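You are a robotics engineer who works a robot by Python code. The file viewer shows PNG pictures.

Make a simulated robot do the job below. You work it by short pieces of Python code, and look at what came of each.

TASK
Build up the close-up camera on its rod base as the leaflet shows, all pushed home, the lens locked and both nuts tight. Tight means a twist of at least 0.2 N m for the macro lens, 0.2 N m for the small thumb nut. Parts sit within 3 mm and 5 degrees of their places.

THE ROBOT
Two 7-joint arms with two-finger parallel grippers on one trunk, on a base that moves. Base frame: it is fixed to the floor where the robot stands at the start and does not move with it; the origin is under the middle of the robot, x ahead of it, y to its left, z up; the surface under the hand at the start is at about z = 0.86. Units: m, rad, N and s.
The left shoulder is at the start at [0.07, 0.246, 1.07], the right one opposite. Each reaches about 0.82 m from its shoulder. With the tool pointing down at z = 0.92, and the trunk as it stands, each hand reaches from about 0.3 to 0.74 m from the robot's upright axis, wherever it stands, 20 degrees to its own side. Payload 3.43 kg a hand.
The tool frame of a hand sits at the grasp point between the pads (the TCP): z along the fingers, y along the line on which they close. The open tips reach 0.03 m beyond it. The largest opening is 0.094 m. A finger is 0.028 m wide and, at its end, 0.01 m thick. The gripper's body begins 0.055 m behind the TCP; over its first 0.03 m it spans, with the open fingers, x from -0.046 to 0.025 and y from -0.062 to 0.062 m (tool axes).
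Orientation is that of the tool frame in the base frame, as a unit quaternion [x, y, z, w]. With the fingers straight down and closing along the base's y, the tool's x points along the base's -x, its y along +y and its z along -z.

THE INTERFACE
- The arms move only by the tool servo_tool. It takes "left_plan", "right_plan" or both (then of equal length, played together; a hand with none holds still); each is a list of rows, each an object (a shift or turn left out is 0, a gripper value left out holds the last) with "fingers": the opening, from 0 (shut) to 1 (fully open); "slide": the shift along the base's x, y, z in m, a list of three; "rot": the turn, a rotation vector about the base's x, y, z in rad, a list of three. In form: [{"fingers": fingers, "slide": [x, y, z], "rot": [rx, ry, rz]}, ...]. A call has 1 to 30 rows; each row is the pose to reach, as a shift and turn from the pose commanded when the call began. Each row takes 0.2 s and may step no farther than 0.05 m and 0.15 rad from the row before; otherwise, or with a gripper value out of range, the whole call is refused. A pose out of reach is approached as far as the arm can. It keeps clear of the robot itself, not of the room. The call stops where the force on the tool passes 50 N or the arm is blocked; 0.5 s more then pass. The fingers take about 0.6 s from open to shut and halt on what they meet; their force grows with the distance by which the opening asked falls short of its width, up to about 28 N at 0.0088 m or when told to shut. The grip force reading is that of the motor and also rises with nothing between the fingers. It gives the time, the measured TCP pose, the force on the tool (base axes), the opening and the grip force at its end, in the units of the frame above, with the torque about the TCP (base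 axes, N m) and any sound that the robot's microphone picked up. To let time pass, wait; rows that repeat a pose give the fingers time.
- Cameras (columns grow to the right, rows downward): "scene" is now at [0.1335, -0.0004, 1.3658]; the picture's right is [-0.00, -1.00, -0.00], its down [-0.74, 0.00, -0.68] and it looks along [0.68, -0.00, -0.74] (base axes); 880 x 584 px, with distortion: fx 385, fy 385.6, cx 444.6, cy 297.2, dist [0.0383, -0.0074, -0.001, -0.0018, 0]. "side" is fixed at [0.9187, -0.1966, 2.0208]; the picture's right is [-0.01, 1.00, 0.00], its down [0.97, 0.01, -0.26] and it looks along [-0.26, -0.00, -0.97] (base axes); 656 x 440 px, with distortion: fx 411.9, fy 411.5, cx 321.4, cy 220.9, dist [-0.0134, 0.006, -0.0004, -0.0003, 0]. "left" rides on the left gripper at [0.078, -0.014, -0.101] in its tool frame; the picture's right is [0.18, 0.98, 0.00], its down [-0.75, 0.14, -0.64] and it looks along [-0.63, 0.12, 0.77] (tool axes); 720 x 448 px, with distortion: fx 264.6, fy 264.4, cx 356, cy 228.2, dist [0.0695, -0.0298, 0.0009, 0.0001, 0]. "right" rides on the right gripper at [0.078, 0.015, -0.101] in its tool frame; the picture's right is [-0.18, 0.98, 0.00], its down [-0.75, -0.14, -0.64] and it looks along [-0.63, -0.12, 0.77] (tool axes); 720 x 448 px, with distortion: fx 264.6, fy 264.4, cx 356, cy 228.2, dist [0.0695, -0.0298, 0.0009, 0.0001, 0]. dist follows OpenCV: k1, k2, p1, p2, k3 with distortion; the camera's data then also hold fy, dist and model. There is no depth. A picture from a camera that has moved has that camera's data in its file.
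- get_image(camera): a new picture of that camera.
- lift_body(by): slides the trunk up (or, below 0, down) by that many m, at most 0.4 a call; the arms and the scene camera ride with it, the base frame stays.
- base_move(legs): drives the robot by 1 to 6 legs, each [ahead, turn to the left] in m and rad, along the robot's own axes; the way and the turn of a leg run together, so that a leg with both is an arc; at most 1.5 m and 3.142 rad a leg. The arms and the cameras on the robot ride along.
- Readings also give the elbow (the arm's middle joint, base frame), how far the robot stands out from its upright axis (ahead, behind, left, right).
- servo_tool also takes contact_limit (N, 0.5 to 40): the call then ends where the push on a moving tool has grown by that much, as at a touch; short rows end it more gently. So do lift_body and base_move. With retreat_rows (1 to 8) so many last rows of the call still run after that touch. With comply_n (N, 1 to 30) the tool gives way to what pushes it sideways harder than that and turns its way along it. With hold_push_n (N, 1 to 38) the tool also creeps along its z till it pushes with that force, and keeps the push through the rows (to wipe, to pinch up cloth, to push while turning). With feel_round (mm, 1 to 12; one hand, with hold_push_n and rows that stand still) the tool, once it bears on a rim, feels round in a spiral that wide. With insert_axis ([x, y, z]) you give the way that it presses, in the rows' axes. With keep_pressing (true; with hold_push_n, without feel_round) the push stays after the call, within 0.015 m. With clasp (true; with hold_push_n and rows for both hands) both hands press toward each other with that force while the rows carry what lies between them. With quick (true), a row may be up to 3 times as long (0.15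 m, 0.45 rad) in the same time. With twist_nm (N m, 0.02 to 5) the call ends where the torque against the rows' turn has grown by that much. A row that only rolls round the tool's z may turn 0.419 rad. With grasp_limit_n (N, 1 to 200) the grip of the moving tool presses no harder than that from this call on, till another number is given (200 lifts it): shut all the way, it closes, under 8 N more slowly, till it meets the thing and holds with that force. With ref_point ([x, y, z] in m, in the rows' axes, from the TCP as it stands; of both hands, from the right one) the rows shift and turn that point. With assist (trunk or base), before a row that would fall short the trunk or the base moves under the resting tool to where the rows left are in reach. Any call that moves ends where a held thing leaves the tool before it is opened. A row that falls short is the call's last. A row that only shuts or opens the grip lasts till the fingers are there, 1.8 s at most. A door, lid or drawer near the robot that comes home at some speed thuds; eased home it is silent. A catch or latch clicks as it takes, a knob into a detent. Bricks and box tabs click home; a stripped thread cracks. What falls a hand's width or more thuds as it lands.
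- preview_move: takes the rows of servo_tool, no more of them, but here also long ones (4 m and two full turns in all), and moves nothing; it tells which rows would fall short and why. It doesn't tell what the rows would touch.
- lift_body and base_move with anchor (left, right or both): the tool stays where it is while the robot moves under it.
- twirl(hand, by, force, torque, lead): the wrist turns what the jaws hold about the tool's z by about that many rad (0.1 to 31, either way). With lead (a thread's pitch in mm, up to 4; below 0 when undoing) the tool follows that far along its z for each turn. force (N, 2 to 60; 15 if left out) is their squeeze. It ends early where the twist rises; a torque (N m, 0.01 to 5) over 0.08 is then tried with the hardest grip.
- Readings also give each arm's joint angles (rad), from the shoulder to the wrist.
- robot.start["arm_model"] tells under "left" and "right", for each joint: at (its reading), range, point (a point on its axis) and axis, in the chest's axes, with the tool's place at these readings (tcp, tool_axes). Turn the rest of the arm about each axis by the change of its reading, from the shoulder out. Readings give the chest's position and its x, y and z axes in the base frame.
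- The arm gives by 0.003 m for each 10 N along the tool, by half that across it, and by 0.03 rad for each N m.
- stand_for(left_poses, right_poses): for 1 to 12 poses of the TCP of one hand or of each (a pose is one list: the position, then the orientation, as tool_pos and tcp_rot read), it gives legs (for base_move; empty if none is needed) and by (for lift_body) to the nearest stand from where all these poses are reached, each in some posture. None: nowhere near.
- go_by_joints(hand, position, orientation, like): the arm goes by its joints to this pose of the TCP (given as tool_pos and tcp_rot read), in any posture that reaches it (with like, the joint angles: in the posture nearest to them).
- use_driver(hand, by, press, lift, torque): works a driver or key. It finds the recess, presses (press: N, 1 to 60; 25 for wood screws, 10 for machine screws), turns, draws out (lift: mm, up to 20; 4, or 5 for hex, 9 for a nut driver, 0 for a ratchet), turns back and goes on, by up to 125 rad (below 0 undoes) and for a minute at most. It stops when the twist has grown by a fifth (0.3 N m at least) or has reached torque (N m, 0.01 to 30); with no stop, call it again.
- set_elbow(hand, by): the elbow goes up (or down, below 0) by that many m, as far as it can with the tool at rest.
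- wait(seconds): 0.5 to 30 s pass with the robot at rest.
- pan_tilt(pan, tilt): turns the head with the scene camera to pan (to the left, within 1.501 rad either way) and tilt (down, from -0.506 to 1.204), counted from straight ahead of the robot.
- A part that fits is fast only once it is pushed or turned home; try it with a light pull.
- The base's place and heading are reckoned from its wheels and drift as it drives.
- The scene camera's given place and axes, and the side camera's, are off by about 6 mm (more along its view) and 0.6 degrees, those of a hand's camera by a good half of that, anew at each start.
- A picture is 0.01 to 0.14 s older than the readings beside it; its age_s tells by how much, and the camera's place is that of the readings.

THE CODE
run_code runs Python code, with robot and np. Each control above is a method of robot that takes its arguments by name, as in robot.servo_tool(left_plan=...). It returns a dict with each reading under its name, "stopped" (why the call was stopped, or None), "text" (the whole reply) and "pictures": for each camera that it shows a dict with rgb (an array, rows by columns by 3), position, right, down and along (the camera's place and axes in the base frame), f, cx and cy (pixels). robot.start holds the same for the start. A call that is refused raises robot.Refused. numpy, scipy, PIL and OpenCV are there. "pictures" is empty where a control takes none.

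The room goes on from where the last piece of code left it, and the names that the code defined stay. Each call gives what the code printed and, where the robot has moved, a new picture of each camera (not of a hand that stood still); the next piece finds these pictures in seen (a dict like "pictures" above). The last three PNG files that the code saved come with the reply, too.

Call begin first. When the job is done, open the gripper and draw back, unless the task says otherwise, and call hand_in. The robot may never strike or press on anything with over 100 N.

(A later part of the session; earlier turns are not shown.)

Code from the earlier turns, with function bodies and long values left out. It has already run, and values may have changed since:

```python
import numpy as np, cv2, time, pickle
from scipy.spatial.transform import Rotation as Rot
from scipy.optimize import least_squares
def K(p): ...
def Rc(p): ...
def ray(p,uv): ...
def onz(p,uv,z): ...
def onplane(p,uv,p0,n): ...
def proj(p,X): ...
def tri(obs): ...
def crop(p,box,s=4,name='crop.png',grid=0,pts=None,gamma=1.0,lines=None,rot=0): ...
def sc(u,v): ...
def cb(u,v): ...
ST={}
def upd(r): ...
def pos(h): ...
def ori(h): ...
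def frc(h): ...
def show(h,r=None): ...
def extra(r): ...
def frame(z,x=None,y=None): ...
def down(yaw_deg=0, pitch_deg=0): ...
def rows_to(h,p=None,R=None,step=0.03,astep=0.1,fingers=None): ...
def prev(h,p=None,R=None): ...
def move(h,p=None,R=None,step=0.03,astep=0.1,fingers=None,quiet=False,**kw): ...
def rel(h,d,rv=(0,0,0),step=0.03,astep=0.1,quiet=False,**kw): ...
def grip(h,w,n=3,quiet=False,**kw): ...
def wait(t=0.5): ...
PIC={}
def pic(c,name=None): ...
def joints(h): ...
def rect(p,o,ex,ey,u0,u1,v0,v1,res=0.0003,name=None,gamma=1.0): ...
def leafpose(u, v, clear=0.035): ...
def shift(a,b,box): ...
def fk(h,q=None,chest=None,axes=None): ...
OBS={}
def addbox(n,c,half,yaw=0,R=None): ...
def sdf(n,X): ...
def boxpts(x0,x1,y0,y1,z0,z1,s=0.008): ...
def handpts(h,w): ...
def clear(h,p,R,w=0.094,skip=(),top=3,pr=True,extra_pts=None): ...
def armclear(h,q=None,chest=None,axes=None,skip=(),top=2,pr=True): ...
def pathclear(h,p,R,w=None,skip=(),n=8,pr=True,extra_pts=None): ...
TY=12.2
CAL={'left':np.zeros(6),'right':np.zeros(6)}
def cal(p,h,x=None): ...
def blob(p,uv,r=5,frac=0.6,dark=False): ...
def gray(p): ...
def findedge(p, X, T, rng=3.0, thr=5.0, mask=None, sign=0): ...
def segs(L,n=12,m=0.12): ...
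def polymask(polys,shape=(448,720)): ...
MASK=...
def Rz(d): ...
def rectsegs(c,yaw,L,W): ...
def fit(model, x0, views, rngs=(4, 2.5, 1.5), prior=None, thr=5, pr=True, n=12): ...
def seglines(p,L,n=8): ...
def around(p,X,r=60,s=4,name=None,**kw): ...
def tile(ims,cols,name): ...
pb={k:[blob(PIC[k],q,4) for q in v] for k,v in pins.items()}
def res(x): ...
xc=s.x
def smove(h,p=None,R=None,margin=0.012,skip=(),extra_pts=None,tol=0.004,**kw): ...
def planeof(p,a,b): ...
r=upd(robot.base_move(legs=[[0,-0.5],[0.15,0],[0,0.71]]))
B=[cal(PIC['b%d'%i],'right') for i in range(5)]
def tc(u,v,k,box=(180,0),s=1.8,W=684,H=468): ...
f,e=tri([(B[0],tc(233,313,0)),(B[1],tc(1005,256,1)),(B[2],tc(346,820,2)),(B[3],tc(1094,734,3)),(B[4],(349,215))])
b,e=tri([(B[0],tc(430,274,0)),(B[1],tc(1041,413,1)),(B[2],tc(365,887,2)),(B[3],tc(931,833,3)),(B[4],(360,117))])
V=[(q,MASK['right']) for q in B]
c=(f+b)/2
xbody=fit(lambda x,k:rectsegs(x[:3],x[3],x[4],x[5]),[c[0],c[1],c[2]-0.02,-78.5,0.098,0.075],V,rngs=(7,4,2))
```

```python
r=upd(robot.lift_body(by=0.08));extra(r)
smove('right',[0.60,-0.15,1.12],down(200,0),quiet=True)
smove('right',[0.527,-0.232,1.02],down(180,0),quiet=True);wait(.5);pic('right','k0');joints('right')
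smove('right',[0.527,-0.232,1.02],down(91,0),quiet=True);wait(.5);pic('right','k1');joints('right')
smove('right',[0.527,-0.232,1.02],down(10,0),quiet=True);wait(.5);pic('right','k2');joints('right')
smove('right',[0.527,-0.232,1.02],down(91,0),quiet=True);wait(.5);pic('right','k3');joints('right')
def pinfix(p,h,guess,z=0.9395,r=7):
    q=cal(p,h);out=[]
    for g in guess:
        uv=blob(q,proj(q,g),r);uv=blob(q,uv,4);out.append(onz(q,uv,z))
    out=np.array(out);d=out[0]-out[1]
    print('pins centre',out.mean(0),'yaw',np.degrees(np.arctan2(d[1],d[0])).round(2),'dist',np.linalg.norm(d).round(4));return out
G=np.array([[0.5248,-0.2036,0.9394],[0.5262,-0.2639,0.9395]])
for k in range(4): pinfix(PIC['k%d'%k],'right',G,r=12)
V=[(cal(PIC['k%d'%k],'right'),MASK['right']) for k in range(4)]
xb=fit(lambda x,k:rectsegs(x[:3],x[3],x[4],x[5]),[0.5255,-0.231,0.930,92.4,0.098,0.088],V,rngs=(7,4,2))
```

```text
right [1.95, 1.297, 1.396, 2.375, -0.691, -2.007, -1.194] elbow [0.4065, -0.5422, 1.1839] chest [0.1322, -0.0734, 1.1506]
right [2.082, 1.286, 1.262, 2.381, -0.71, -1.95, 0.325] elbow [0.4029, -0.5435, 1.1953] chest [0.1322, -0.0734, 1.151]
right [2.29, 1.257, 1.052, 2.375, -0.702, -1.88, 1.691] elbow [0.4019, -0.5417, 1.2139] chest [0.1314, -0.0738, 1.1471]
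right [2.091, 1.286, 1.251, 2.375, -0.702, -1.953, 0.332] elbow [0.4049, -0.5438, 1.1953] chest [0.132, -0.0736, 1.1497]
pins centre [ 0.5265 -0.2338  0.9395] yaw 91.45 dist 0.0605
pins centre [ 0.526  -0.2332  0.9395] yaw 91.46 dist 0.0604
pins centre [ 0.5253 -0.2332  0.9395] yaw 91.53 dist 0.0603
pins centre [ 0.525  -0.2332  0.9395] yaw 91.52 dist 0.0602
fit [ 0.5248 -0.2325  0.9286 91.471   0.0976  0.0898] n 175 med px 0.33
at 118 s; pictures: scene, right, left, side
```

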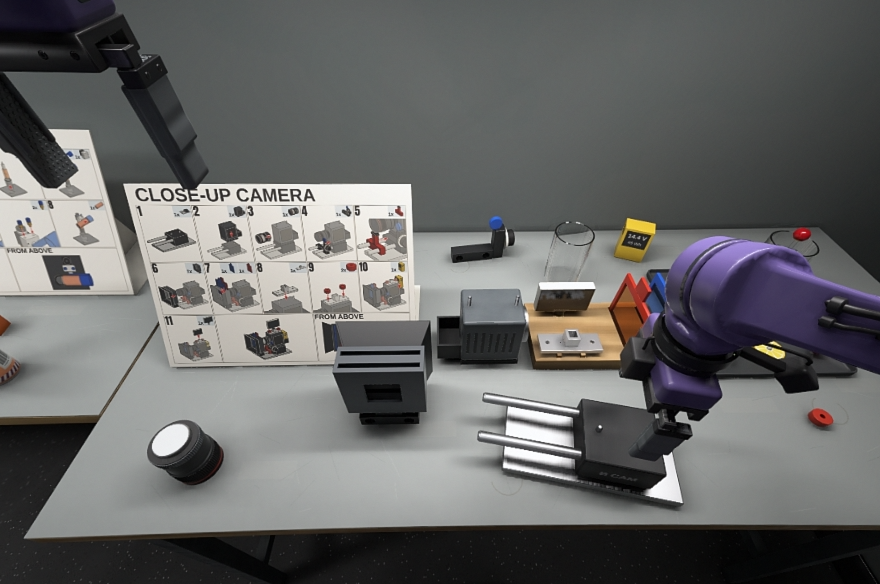

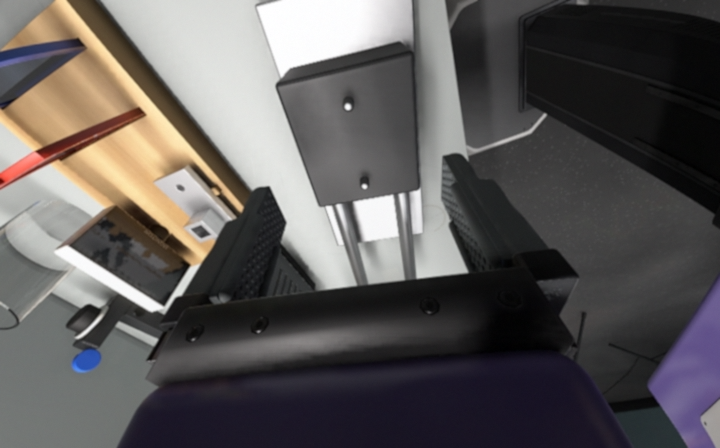

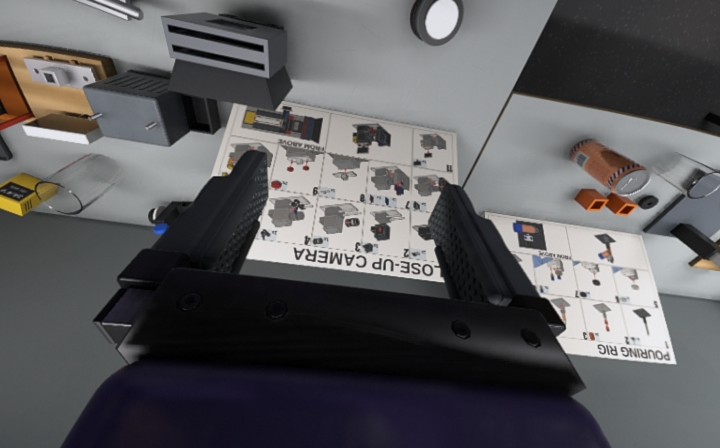

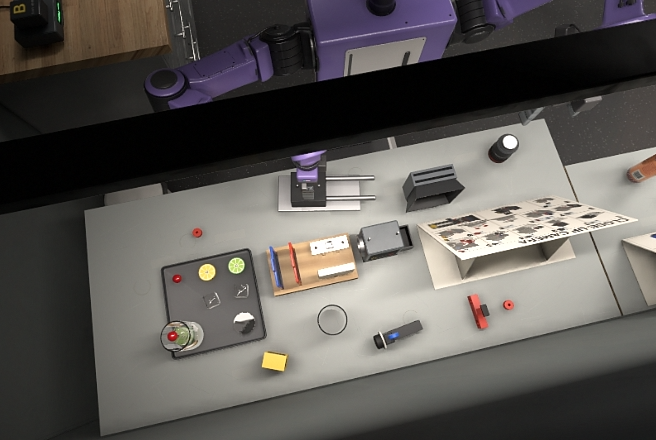

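```python
addbox('body',[0.6802,-0.0364,0.917],[0.05,0.038,0.057],-76.6)
addbox('pocket',np.array([0.6802,-0.0364,0.895])+Rz(-76.6)@[-0.07,0,0],[0.02,0.032,0.03],-76.6)
addbox('studs',[0.6802,-0.0364,0.984],[0.042,0.004,0.011],-76.6)
smove('right',[0.60,-0.15,1.10],down(190,0),quiet=True)
smove('right',[0.68,-0.0364,1.06],down(283.4,0),quiet=True);joints('right')
clear('right',[0.6802,-0.0364,0.955],down(283.4),top=6)
smove('right',[0.6802,-0.0364,1.015],down(283.4,0),margin=0.005);wait(.5);p=pic('right','b5')
q=cal(p,'right')
x=fit(lambda x,k:rectsegs([x[0],x[1],0.973],x[2],0.098,0.0753),[0.6802,-0.0364,-76.6],[(q,MASK['right'])])
```

```text
right [1.464, 0.37, 2.005, 1.417, -0.723, -2.529, -2.73] elbow [0.5403, -0.3188, 1.1311] chest [0.1314, -0.073, 1.1485]
clear [(0.009, 'finger', 'body'), (0.015, 'body', 'studs'), (0.0273, 'cam', 'leaflet'), (0.0297, 'body', 'rack'), (0.036, 'body', 'body'), (0.039, 'finger', 'pocket')]
  >> right joints allow a turn about the tool's z of: [6.283, -0.349]
right pos [ 0.6788 -0.0377  1.0145] x [-0.234  0.972 -0.005] z [ 0.005 -0.004 -1.   ] F [0.0, 0.1, 0.4] T [0.02, -0.01, -0.04] open 0.0939 grip 0.1 stop None
fit [  0.6799  -0.0373 -77.1378] n 46 med px 0.27
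at 128 s; pictures: scene, right, side
```

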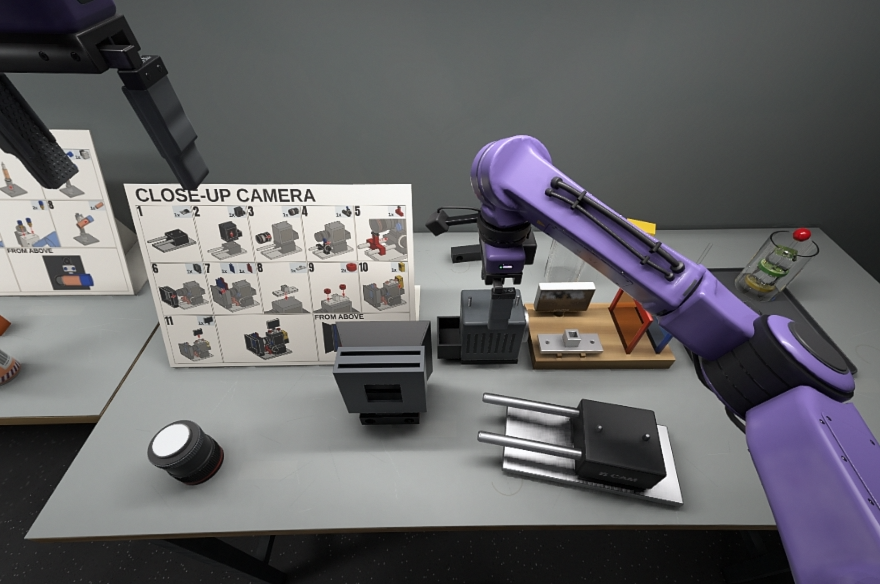

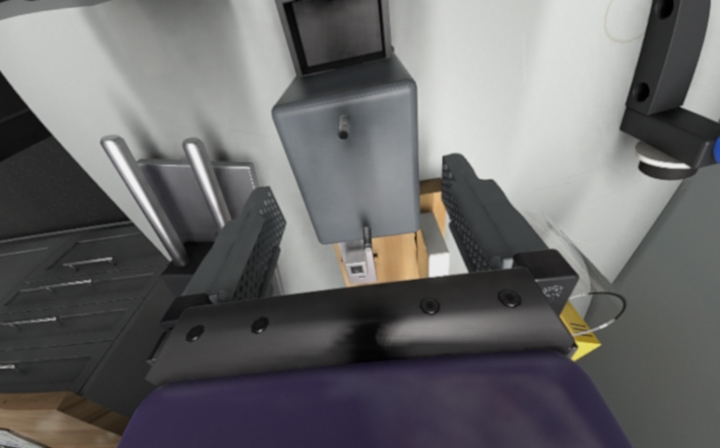

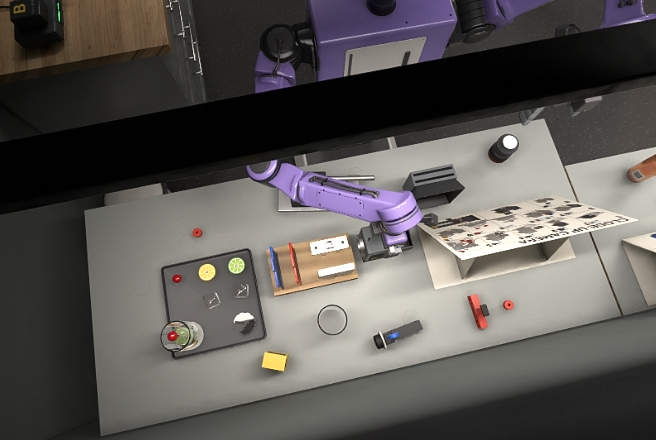

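```python
r=upd(robot.set_elbow(hand='right',by=0.08));extra(r);joints('right')
smove('right',[0.6800,-0.0368,0.985],down(283.2,0),margin=0.005,quiet=True)
smove('right',[0.6800,-0.0368,0.956],down(283.2,0),margin=0.005,step=0.01,contact_limit=8)
grip('right',0.080,quiet=True)
grip('right',0.0)
wait(.5);pg=pic('right','b6');show('right')
gp,gR=pos('right'),ori('right')
rel('right',[0,0,0.03],step=0.01);wait(1);show('right');pic('right','b7');joints('right')
```

```text
right [1.585, 0.445, 1.698, 1.463, -0.853, -2.11, -3.002] elbow [0.5425, -0.3389, 1.161] chest [0.1322, -0.0735, 1.1531]
  >> right joints allow a turn about the tool's z of: [6.283, -0.349]
right pos [ 0.6806 -0.0368  0.9553] x [-0.229  0.973 -0.003] z [ 0.    -0.003 -1.   ] F [-0.1, -0.4, 0.1] T [0.03, -0.03, -0.02] open 0.0939 grip 0.0 stop None
  >> right joints allow a turn about the tool's z of: [6.283, -0.349]
right pos [ 0.6803 -0.0367  0.9552] x [-0.229  0.973 -0.003] z [ 0.    -0.003 -1.   ] F [0.1, 0.3, 0.9] T [0.06, -0.1, 0.03] open 0.0804 grip 27.1 stop None
right pos [ 0.6804 -0.0366  0.9552] x [-0.229  0.973  0.   ] z [ 0.  0. -1.] F [0.4, 0.5, 1.0] T [0.12, 0.32, -0.01] open 0.0804 grip 27.7 stop None
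  >> right joints allow a turn about the tool's z of: [6.283, -0.349]
right pos [ 0.6805 -0.0357  0.9859] x [-0.229  0.973 -0.003] z [ 0.    -0.003 -1.   ] F [0.2, 0.2, -8.8] T [-0.02, 0.0, 0.03] open 0.0804 grip 27.9 stop None
right pos [ 0.6804 -0.0358  0.9859] x [-0.229  0.973 -0.003] z [ 0.    -0.003 -1.   ] F [0.2, 0.0, -8.1] T [-0.01, -0.02, 0.0] open 0.0804 grip 27.7 stop None
right [1.47, 0.438, 1.787, 1.473, -0.934, -2.155, -2.969] elbow [0.5409, -0.3393, 1.128] chest [0.1336, -0.0726, 1.1485]
at 137 s; pictures: scene, right, side
```

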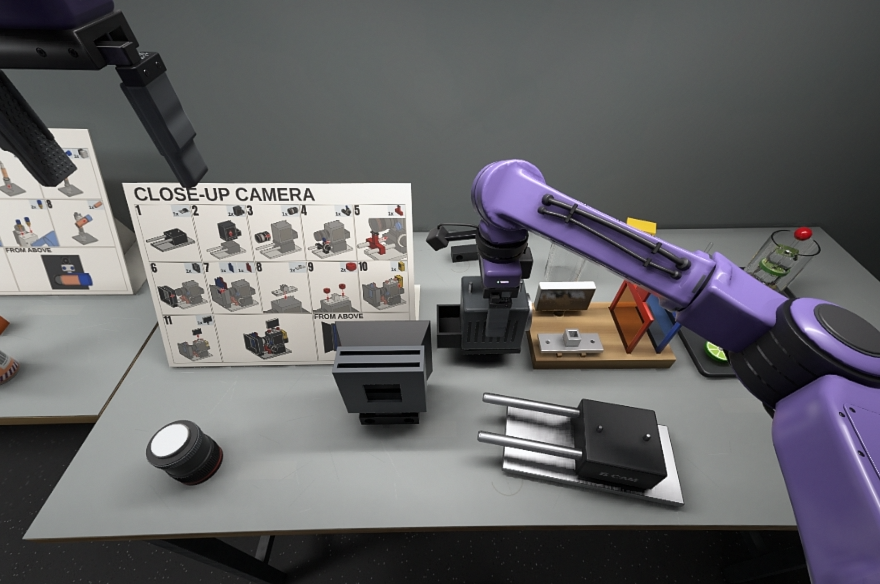

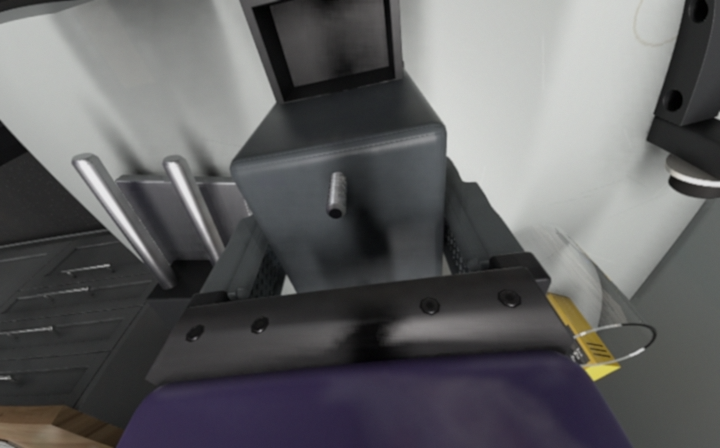

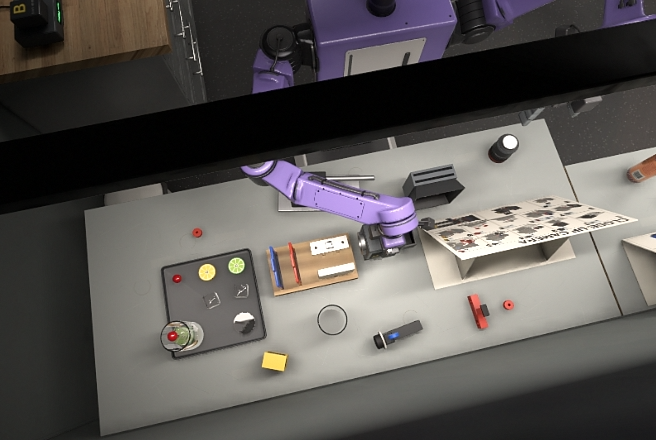

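```python
def intool(p,h):
    q=cal(p,h);M=p[h+'_R'];t=p[h+'_p'];q=dict(q)
    q['position']=M.T@(q['position']-t)
    for k in('right','down','along'): q[k]=M.T@q[k]
    return q
for k in('b6','b7'):
    q=intool(PIC[k],'right');print(q['position'])
    tip=blob(q,(336,212),5,dark=True);print(k,tip,onz(q,tip,0.9552-0.9936))
q=intool(PIC['b7'],'right')
x=fit(lambda x,k:[s for i,s in enumerate(rectsegs([x[0],x[1],0.9552-0.973],x[2],0.098,x[3])) if i!=1],[0,0,0,0.0753],[(q,polymask([[(0,265),(720,245),(720,448),(0,448)]]))],rngs=(8,4,2))
crop(q,(200,0,520,320),3,'a.png',gamma=0.6,grid=20,lines=seglines(q,rectsegs([x[0],x[1],0.9552-0.973],x[2],0.098,x[3])))
held=np.vstack([boxpts(-.062,.09,-.04,.04,-.02,0.096)])
del OBS['body'],OBS['pocket'],OBS['studs']
smove('right',[0.678,-0.045,1.12],None,extra_pts=held,margin=0.003,quiet=True)
smove('right',[0.60,-0.15,1.12],down(190),extra_pts=held,quiet=True)
smove('right',[0.5256,-0.2333,1.09],down(91.5),extra_pts=held);joints('right')
```

```text
[ 0.0835  0.015  -0.1038]
b6 [335.6762 213.165 ] [ 0.0362  0.0001 -0.0384]
[ 0.0824  0.0139 -0.1039]
b7 [335.6916 213.2024] [ 0.0353 -0.0011 -0.0384]
fit [-0.0023 -0.001   0.452   0.0758] n 23 med px 0.2
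Traceback (most recent call last):
  File "code22", line 17, in <module>
    smove('right',[0.5256,-0.2333,1.09],down(91.5),extra_pts=held);joints('right')
    ~~~~~^^^^^^^^^^^^^^^^^^^^^^^^^^^^^^^^^^^^^^^^^^^^^^^^^^^^^^^^^
  File "code14", line 6, in smove
    if b[0]<margin: raise Exception('too close %s'%(b,))
                    ^^^^^^^^^^^^^^^^^^^^^^^^^^^^^^^^^^^^
Exception: too close (0.0112, 'held', 'rack', np.float64(0.5))
at 143 s; pictures: scene, right, side, a.png
```

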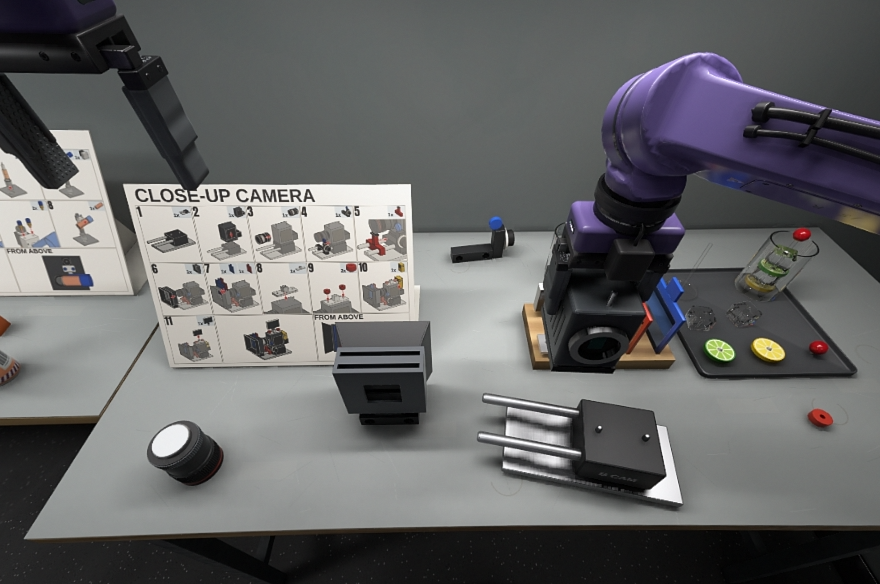

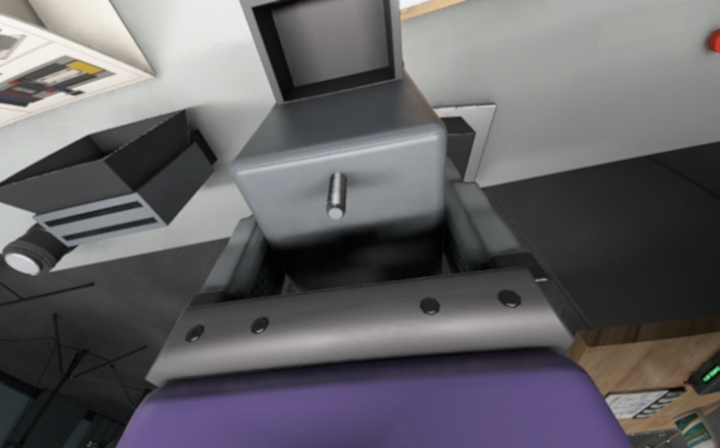

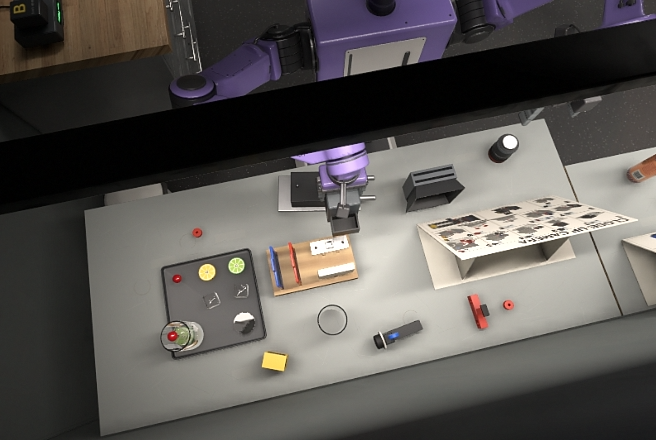

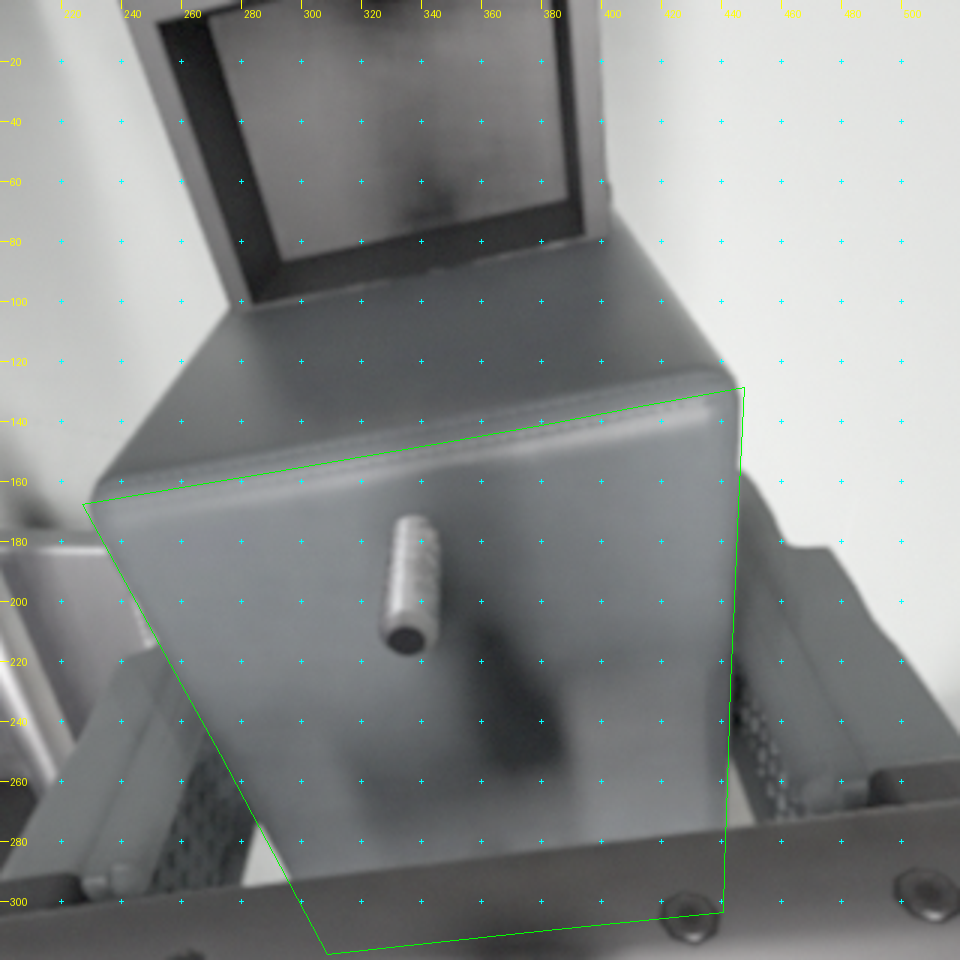

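```python
wait(.5);pm=pic('scene','mount1');crop(pm,(540,270,660,390),6,'a.png',gamma=0.5)
for k,p in PIC.items():
    if 'right_p' in p and (k[0] in 'rbk'):
        M=p['right_R'];print(k,(M.T@(np.array(p['position'])-p['right_p'])*1000).round(1),np.degrees(Rot.from_matrix(M.T@Rc(p)).as_rotvec()).round(2))
smove('right',[0.5256,-0.2333,1.12],down(91.5),extra_pts=held);joints('right')
```

```text
r0 [  77.5   14.9 -100.8] [-28.94 -34.98  96.13]
r1 [  78.8   14.7 -101.9] [-29.09 -34.83  96.16]
r2 [  76.9   15.8 -103.6] [-29.01 -34.94  95.99]
r3 [  77.1   13.3 -100.5] [-29.14 -34.9   96.03]
r4 [  76.    14.4 -101. ] [-29.15 -34.91  96.08]
r5 [  77.4   13.1 -101. ] [-29.02 -34.95  96.05]
r6 [  76.9   14.6 -100. ] [-29.02 -34.94  96.11]
r7 [ 78.5  14.5 -99.4] [-28.93 -34.97  95.94]
r8 [  78.6   14.4 -101.2] [-28.9  -34.89  95.98]
r9 [  78.1   14.2 -102.3] [-28.95 -34.93  96.12]
b0 [  78.7   16.4 -101.7] [-28.91 -34.9   95.98]
b1 [  77.7   13.3 -101.2] [-28.87 -34.87  96.11]
b2 [ 77.2  14.  -99.3] [-28.97 -34.94  96.13]
b3 [  77.1   13.7 -100.8] [-29.   -34.81  95.85]
b4 [  79.2   15.1 -102. ] [-28.86 -34.86  96.09]
k0 [  78.4   13.7 -102.2] [-29.01 -35.03  95.93]
k1 [  76.    14.3 -101.9] [-28.93 -34.8   96.04]
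k2 [  77.8   16.3 -101.5] [-28.9  -34.74  96.13]
k3 [  76.1   15.8 -100.8] [-29.06 -34.86  96.16]
b5 [  78.8   15.  -101.7] [-29.12 -34.91  95.98]
b6 [  79.2   14.5 -101.9] [-29.22 -34.9   95.97]
b7 [  78.    13.4 -101.9] [-29.03 -34.87  96.18]
  >> right joints allow a turn about the tool's z of: [2.793, -4.014]
right pos [ 0.5259 -0.234   1.1205] x [ 0.025 -1.     0.003] z [-0.006 -0.003 -1.   ] F [0.2, -0.4, -8.3] T [0.04, 0.01, -0.01] open 0.0804 grip 28.1 stop None
right [2.679, 1.148, 0.948, 2.248, -0.314, -2.039, 0.281] elbow [0.3807, -0.5324, 1.2688] chest [0.1322, -0.0742, 1.1488]
at 147 s; pictures: scene, right, side, a.png
```

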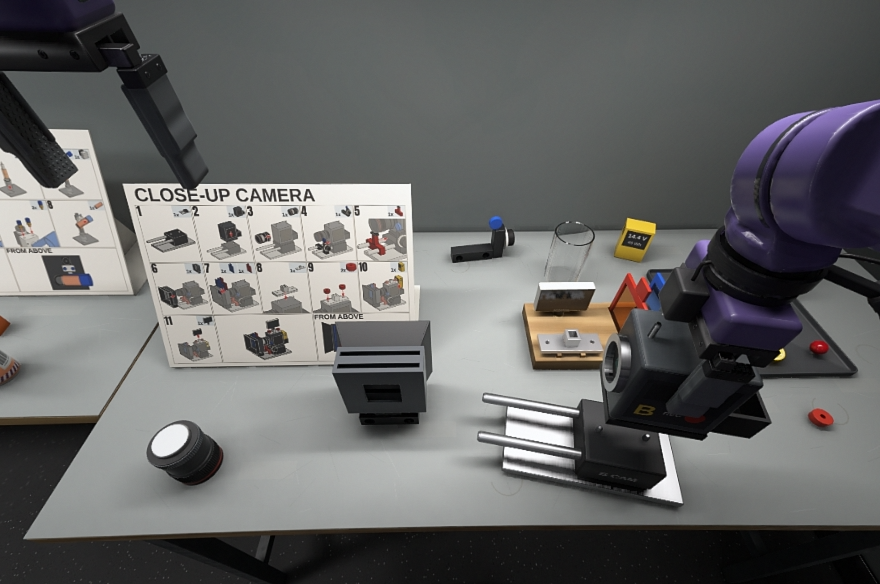

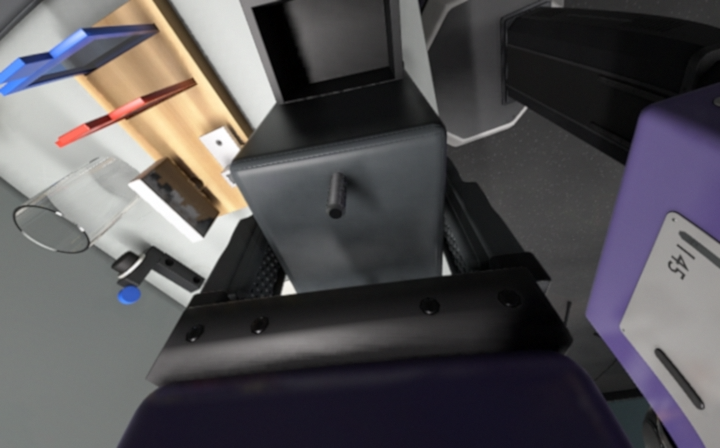

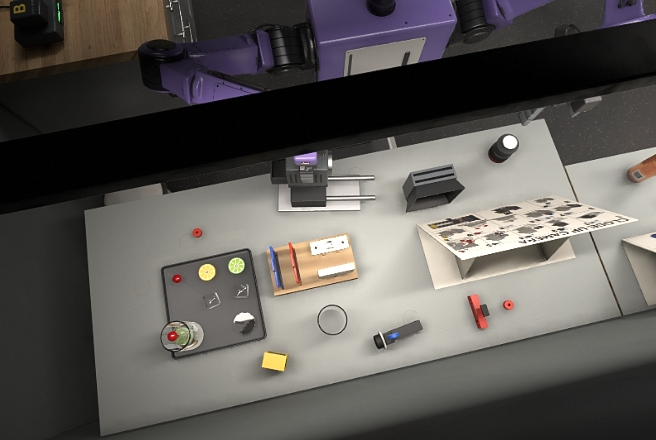

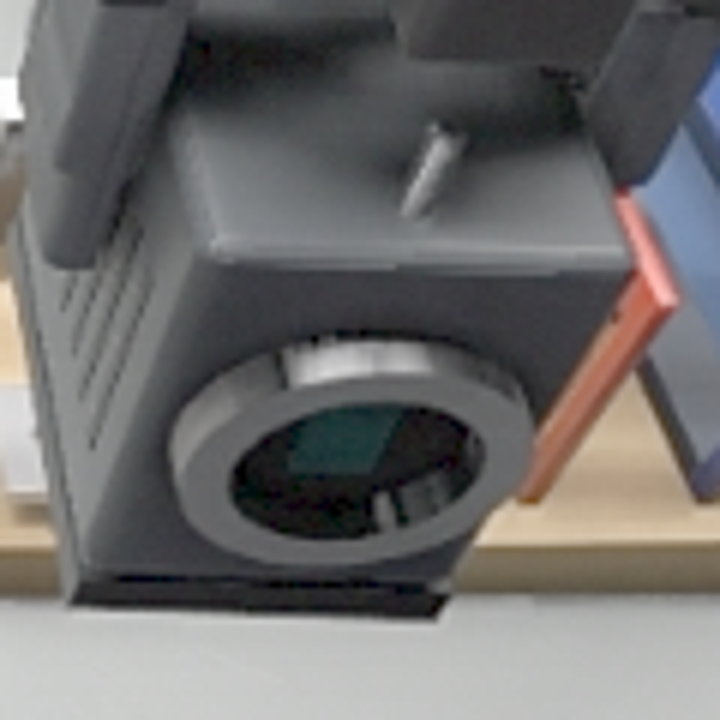

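```python
ks=[k for k,p in PIC.items() if 'right_p' in p and k[0] in 'rbk']
T0={'right':(np.mean([PIC[k]['right_R'].T@(np.array(PIC[k]['position'])-PIC[k]['right_p']) for k in ks],0),Rot.from_matrix([PIC[k]['right_R'].T@Rc(PIC[k]) for k in ks]).mean().as_matrix())}
kl=[k for k,p in PIC.items() if 'left_p' in p and k[0]=='l']
T0['left']=(np.mean([PIC[k]['left_R'].T@(np.array(PIC[k]['position'])-PIC[k]['left_p']) for k in kl],0),Rot.from_matrix([PIC[k]['left_R'].T@Rc(PIC[k]) for k in kl]).mean().as_matrix())
print(T0)
def mix(p,h,w):
    q=dict(p);M=p[h+'_R'];t=p[h+'_p']
    pt=t+M@T0[h][0];Rt=M@T0[h][1];R0=Rc(p)
    q['position']=np.array(p['position'])*(1-w)+w*pt
    R2=R0@Rot.from_rotvec(w*Rot.from_matrix(R0.T@Rt).as_rotvec()).as_matrix();q['right'],q['down'],q['along']=R2.T
    return q
pk={}
for k in range(4):
    q=cal(PIC['k%d'%k],'right');pk['k%d'%k]=[blob(q,blob(q,proj(q,g),10),4) for g in G]
for w in(0,0.25,0.5,0.75,1):
    def res(x):
        r=[]
        for k,v in pb.items():
            q=cal(mix(PIC[k],'right',w),'right',x[:6]); r+=list((proj(q,x[6:12].reshape(2,3))-np.array(v)).ravel())
        for k,v in pk.items():
            q=cal(mix(PIC[k],'right',w),'right',x[:6]); r+=list((proj(q,x[6:12].reshape(2,3)+[x[12],x[13],0])-np.array(v)).ravel())
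        return np.r_[r,x[:3]/0.01,x[3:6]/0.02]
    s=least_squares(res,np.r_[xc,0,0],x_scale='jac');print(w,np.sqrt(np.mean(s.fun[:-6]**2)).round(3),s.x)
```

```text
{'right': (array([ 0.0777,  0.0145, -0.1013]), array([[-0.1841, -0.7534, -0.6312],
       [ 0.9829, -0.1414, -0.1179],
       [-0.0004, -0.6422,  0.7666]])), 'left': (array([ 0.077 , -0.015 , -0.1011]), array([[ 0.1839, -0.7534, -0.6313],
       [ 0.9829,  0.1421,  0.1169],
       [ 0.0016, -0.642 ,  0.7667]]))}
0 0.654 [-0.0008 -0.0017 -0.0047 -0.0024  0.0032  0.0028  0.5248 -0.2036  0.9397  0.5263 -0.264   0.9397  0.0002  0.0005]
0.25 0.507 [-0.0011 -0.0017 -0.0037 -0.0017  0.0048  0.0032  0.5249 -0.2038  0.9399  0.5265 -0.2638  0.9399  0.0002  0.0002]
0.5 0.42 [-0.0015 -0.0017 -0.0029 -0.0012  0.0064  0.0035  0.5251 -0.204   0.9402  0.5266 -0.2637  0.9401  0.0003 -0.0001]
0.75 0.434 [-0.0019 -0.0017 -0.0022 -0.0009  0.0078  0.004   0.5252 -0.2042  0.9405  0.5267 -0.2636  0.9404  0.0004 -0.0004]
1 0.544 [-0.0022 -0.0016 -0.0016 -0.0008  0.0092  0.0046  0.5253 -0.2044  0.9409  0.5269 -0.2636  0.9406  0.0004 -0.0007]
at 147 s; pictures: none, as the robot has not moved
```

```python
_cal0=cal
def cam(p,h): return _cal0(mix(p,h,0.6),h)
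CAL['right']=np.array([-0.0017,-0.0017,-0.0026,-0.0011,0.007,0.0037])
def intool(p,h):
    q=dict(p);q['position']=T0[h][0].copy();q['right'],q['down'],q['along']=T0[h][1].T
    return _cal0(q,h)
B=[cam(PIC['b%d'%i],'right') for i in range(5)]
f,e=tri([(B[0],tc(233,313,0)),(B[1],tc(1005,256,1)),(B[2],tc(346,820,2)),(B[3],tc(1094,734,3)),(B[4],(349,215))]);print('front stud',f,e)
b,e=tri([(B[0],tc(430,274,0)),(B[1],tc(1041,413,1)),(B[2],tc(365,887,2)),(B[3],tc(931,833,3)),(B[4],(360,117))]);print('rear stud',b,e)
q=intool(PIC['b7'],'right');print(onz(q,(335.7,213.2),0.9552-(f[2]+b[2])/2), 'grasp pose',gp,'centre',(f+b)/2)
smove('right',[0.5261,-0.2340,1.045],down(91.5),extra_pts=held,margin=0.0,step=0.015);wait(.5);show('right')
p=pic('scene');crop(p,(560,340,760,510),5,'a.png',gamma=0.6)
```

```text
front stud [ 0.6889 -0.0737  0.9952] [[0.6, 1.0], [-0.3, -0.8], [0.0, 0.0], [-0.1, 0.2], [-0.8, -0.3]]
rear stud [ 0.6713 -0.0003  0.9946] [[-0.1, -0.2], [-0.4, -1.0], [-0.2, 1.3], [1.0, -0.7], [-0.5, -1.8]]
[ 0.0361 -0.0005 -0.0397] grasp pose [ 0.6804 -0.0366  0.9552] centre [ 0.6801 -0.037   0.9949]
  >> right joints allow a turn about the tool's z of: [2.967, -3.316]
right pos [ 0.5264 -0.2338  1.046 ] x [ 0.025 -1.    -0.001] z [ 0.001  0.001 -1.   ] F [-0.2, 1.1, -8.2] T [0.02, 0.0, 0.0] open 0.0804 grip 27.4 stop None
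right pos [ 0.5267 -0.2335  1.0459] x [ 0.025 -1.    -0.001] z [ 0.001  0.001 -1.   ] F [0.1, -0.3, -7.5] T [0.01, 0.01, 0.01] open 0.0804 grip 26.6 stop None
at 150 s; pictures: scene, right, side, a.png
```

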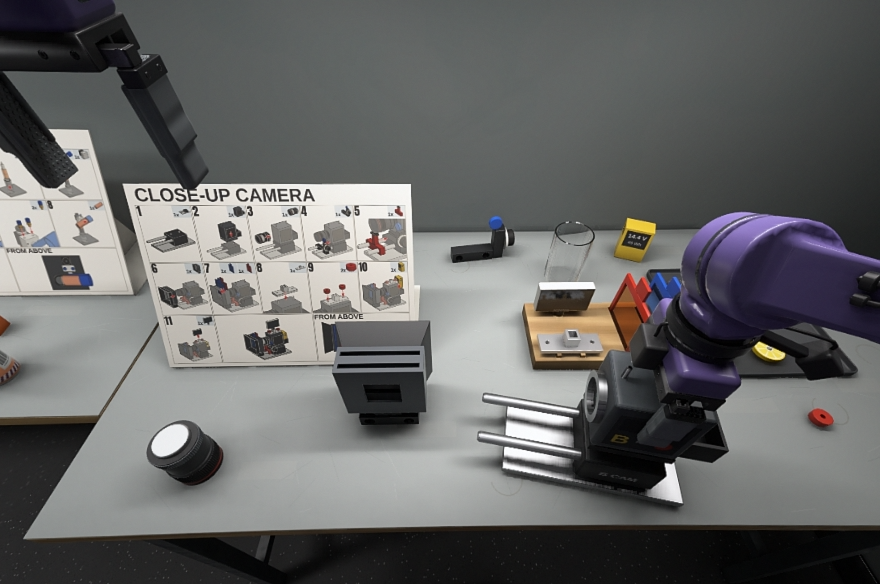

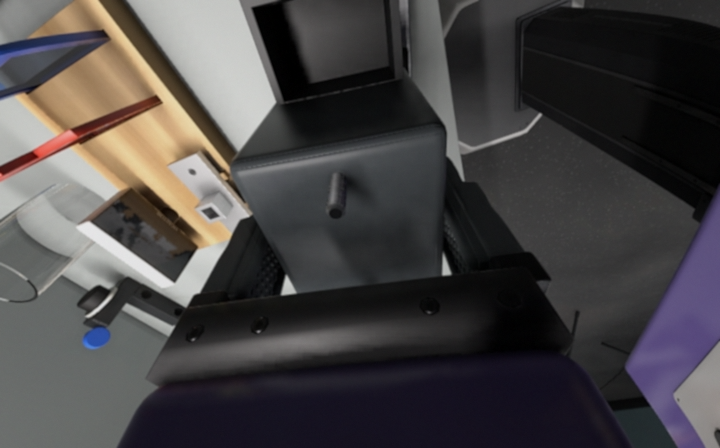

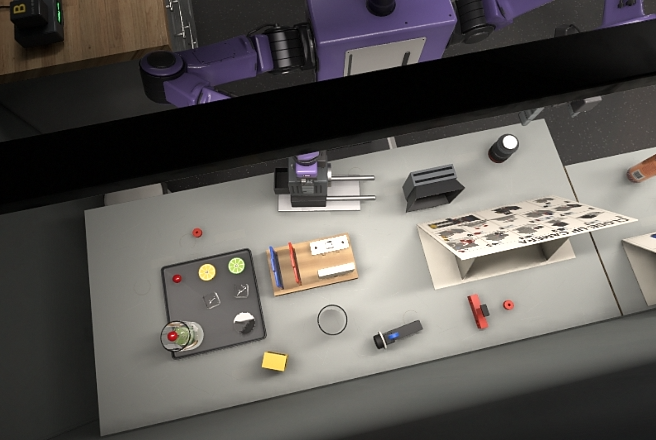

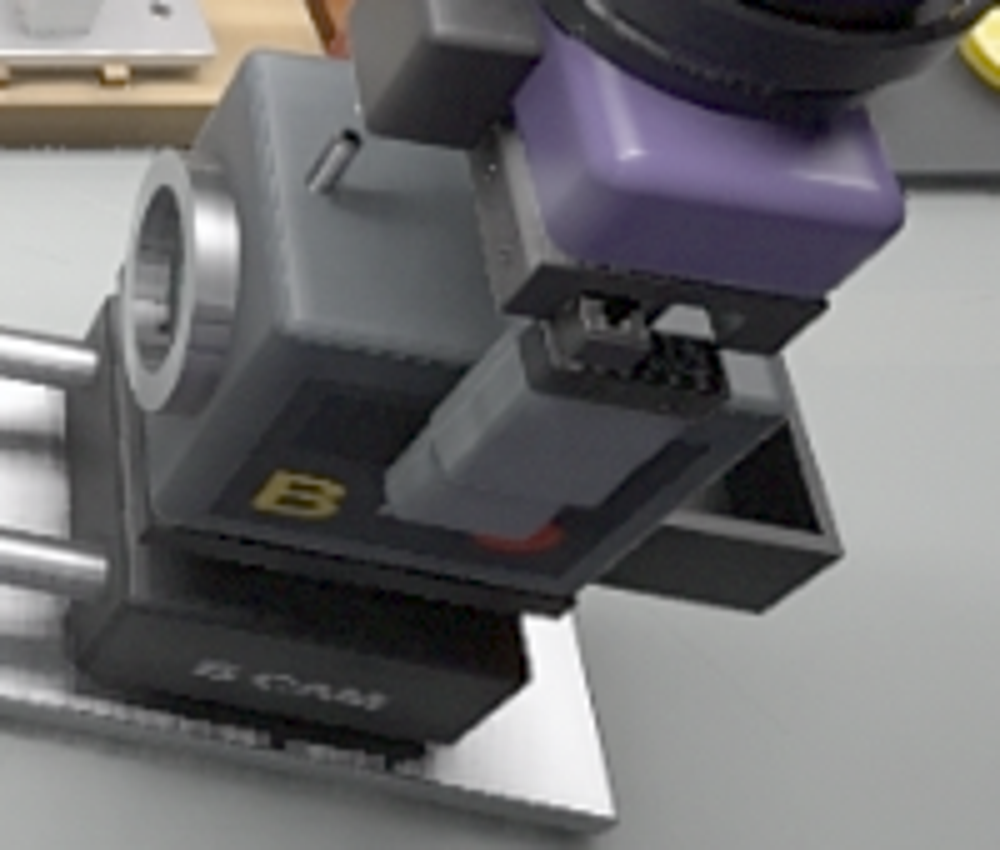

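```python
r=rel('right',[-0.0003,-0.0006,-0.004],step=0.004,quiet=True)
r=rel('right',[0,0,-0.022],step=0.002,contact_limit=6)
wait(.5);show('right')
```

```text
>> right joints allow a turn about the tool's z of: [2.967, -3.316] | stopped in row 7 (right hand): the force on the tool changed by as much as was asked; the commanded pose now lies on the row's line, as far along as the tool got
right pos [ 0.5262 -0.2334  1.0361] x [ 0.028 -1.    -0.003] z [-0.     0.003 -1.   ] F [1.0, -0.2, -9.6] T [0.0, 0.03, 0.01] open 0.0804 grip 28.0 stop stopped in row 7 (right hand): the force on the tool changed by as much as was asked; the commanded pose now lies on the row's line, as far along as the tool got
right pos [ 0.5264 -0.2335  1.0361] x [ 0.025 -1.     0.   ] z [ 0.003  0.    -1.   ] F [0.2, -0.5, -8.2] T [-0.11, 0.0, -0.02] open 0.0804 grip 28.0 stop None
at 153 s; pictures: scene, right, side
```

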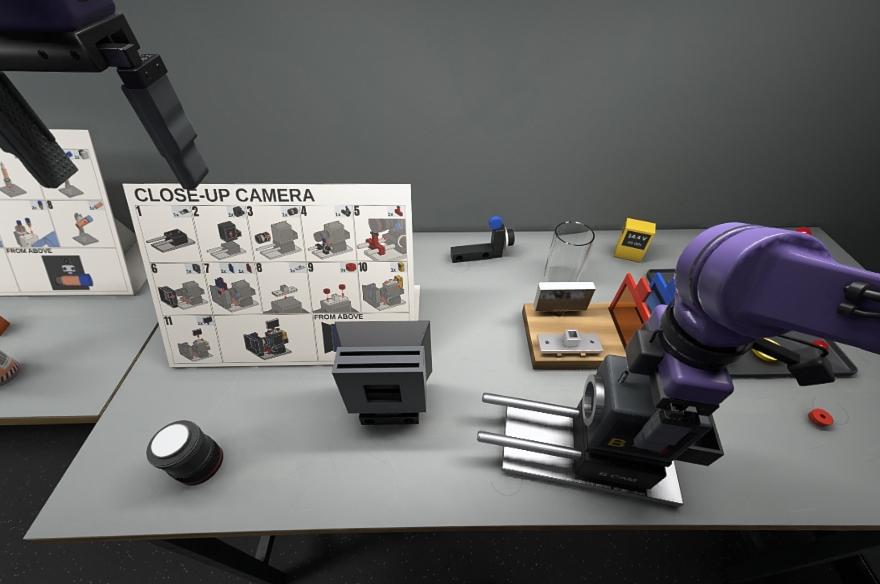

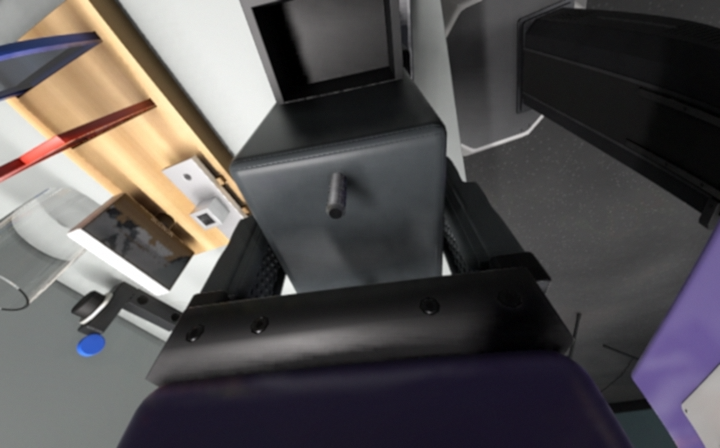

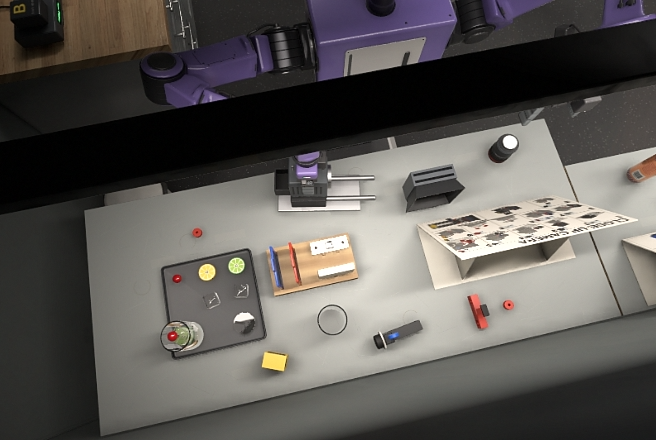

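```python
def step(h,d=(0,0,0),rv=(0,0,0),hold=3,pr=True,**kw):
    rows=[{'slide':list(map(float,d)),'rot':list(map(float,rv))}]*(1+hold)
    r=upd(robot.servo_tool(**{h+'_plan':rows},**kw))
    if pr: print(pos(h),'F',ST[h+'_wrist_force'],'T',ST[h+'_ft_torque'],ST[h+'_opening'],r['stopped'] or '',[ (k,v) for k,v in r.items() if 'sound' in k or 'heard' in k] or '')
    return r
for i in range(4):
    r=step('right',[0,0,-0.001])
    if frc('right')[2]>4: break
print(r['text'])
```

```text
[ 0.5261 -0.2338  1.0357] F [-1.0, -1.6, -5.5] T [-0.14, 0.03, 0.05] 0.0804  
[ 0.5258 -0.2331  1.0353] F [0.7, -2.9, -6.0] T [-0.17, -0.03, -0.02] 0.0804  
[ 0.5258 -0.2332  1.0348] F [-0.3, -5.2, -2.8] T [-0.32, 0.08, 0.01] 0.0804  
[ 0.5268 -0.2334  1.0306] F [-0.4, -2.4, -8.1] T [-0.21, 0.03, 0.04] 0.0804  
time_s: 157.1
left_tool_pos: [0.4895, 0.2596, 1.2997]
left_tcp_rot: [-0.106, 0.994, -0.001, 0.002]
left_wrist_force: [-0.4, -0.2, 0.6]
left_mean force: [0.42, 0.25, -0.08]
left_ft_torque: [0.02, 0.01, 0.01]
left_opening: 0.0939
left_grasp_force: 0.1
left_joint angles: [2.88, 0.7, 0.819, 1.553, 0.19, -2.365, 1.499]
left_elbow: [0.193, 0.362, 1.3729]
right_tool_pos: [0.5268, -0.2334, 1.0306]
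right_tcp_rot: [0.717, -0.697, 0.003, 0.0]
right_wrist_force: [-0.4, -2.4, -8.1]
right_mean force: [-0.23, -2.74, -7.8]
right_ft_torque: [-0.21, 0.03, 0.04]
right_opening: 0.0804
right_grasp_force: 27.6
right_joint angles: [2.515, 1.218, 0.855, 2.375, -0.665, -1.82, 0.216]
right_elbow: [0.3904, -0.5379, 1.2343]
right joints allow a turn about the tool's z of: [2.967, -3.316]
trunk travel left (down, up): [-0.729, 0.111]
robot x, y, heading: [0.1302, -0.0765, 0.208]
stands out: [0.469, 0.272, 0.495, 0.584]
chest position: [0.1324, -0.0733, 1.1488]
chest axes: [[0.978, 0.2085, -0.0006], [-0.2085, 0.978, 0.0009], [0.0007, -0.0007, 1.0]]
head pan, tilt: [-0.002, 0.829]
at 157 s; pictures: scene, right, side
```

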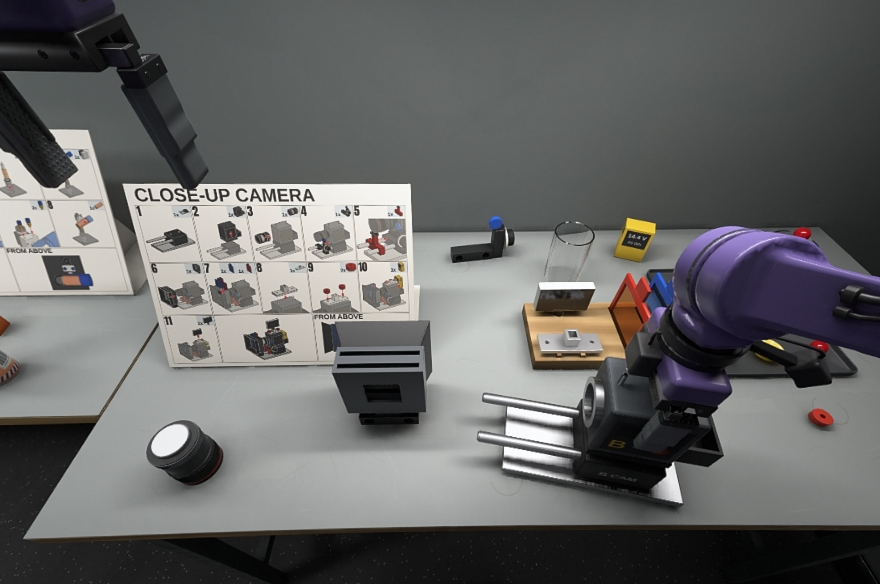

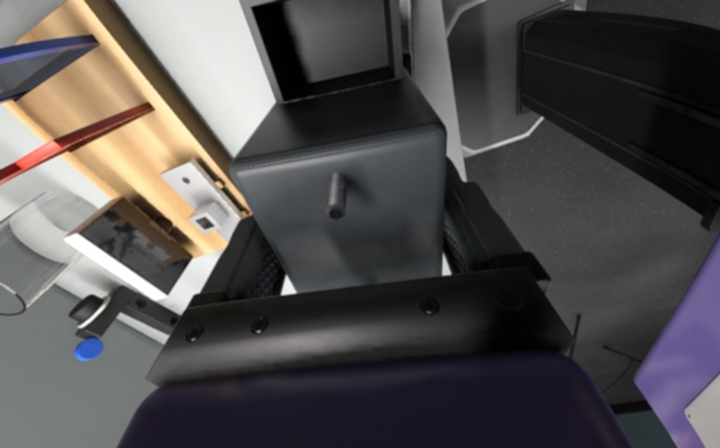

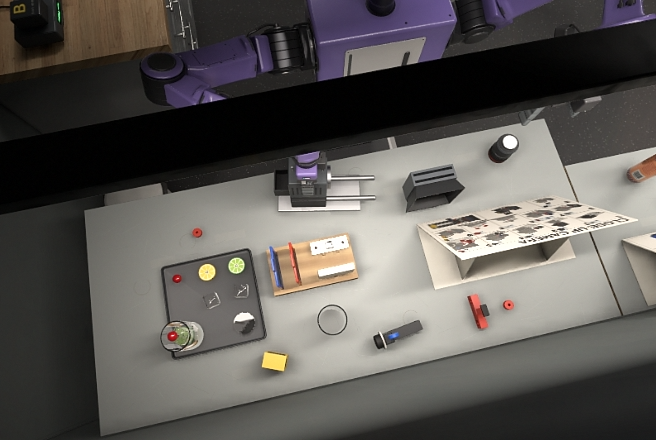

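```python
def mf(h): return np.array(ST.get(h+'_mean force',ST[h+'_wrist_force']))
def step(h,d=(0,0,0),rv=(0,0,0),hold=3,pr=True,**kw):
    rows=[{'slide':list(map(float,d)),'rot':list(map(float,rv))}]*(1+hold)
    ST.pop(h+'_mean force',None)
    r=upd(robot.servo_tool(**{h+'_plan':rows},**kw))
    known=('time_s','left_','right_','trunk travel','robot x','stands out','chest ','head pan','left joints','right joints')
    L=[l for l in r['text'].split('\n') if l.strip() and not l.startswith(known)]
    if pr or L: print(pos(h),'F',mf(h).round(1),'T',ST[h+'_ft_torque'],ST[h+'_opening'],*L)
    return r
step('right',[0,-0.0008,0])
for i in range(14):
    r=step('right',[0,0,-0.0012])
    if mf('right')[2]>15: break
```

```text
[ 0.5265 -0.2336  1.0306] F [ 0.2 -1.4 -8.9] T [-0.17, -0.05, -0.02] 0.0804
[ 0.526  -0.2351  1.0298] F [-0.1 -1.9 -8.6] T [-0.13, 0.03, 0.0] 0.0804
[ 0.5263 -0.2338  1.0295] F [ 0.1 -1.6 -7.8] T [-0.11, -0.03, 0.0] 0.0804
[ 0.5258 -0.2333  1.0281] F [-0.2 -1.4 -8.3] T [-0.11, 0.04, -0.03] 0.0804
[ 0.5263 -0.234   1.0265] F [-0.2 -1.2 -8.3] T [-0.16, 0.05, 0.02] 0.0804
[ 0.526  -0.2342  1.0262] F [ 0.4 -1.8 -6.7] T [-0.07, 0.0, -0.01] 0.0804
[ 0.5271 -0.2342  1.0255] F [ 0.8 -2.8 -3.4] T [-0.01, 0.13, -0.02] 0.0804
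[ 0.5269 -0.2345  1.0254] F [ 2.  -3.4 -0.1] T [0.09, 0.15, -0.01] 0.0804
[ 0.527  -0.2346  1.0253] F [ 0.5 -3.8  1.8] T [0.14, 0.2, -0.03] 0.0804
[ 0.527  -0.2346  1.0253] F [ 0.7 -6.6  5.6] T [0.14, 0.21, 0.0] 0.0804
[ 0.527  -0.2346  1.0253] F [ 0.4 -7.   8.1] T [0.12, 0.28, 0.02] 0.0804
[ 0.527  -0.2346  1.0253] F [ 1.1 -8.  13.1] T [0.11, 0.33, -0.02] 0.0804
[ 0.527  -0.2347  1.0252] F [ 1.4 -8.2 15.4] T [0.13, 0.32, -0.01] 0.0804
at 169 s; pictures: scene, right, side
```

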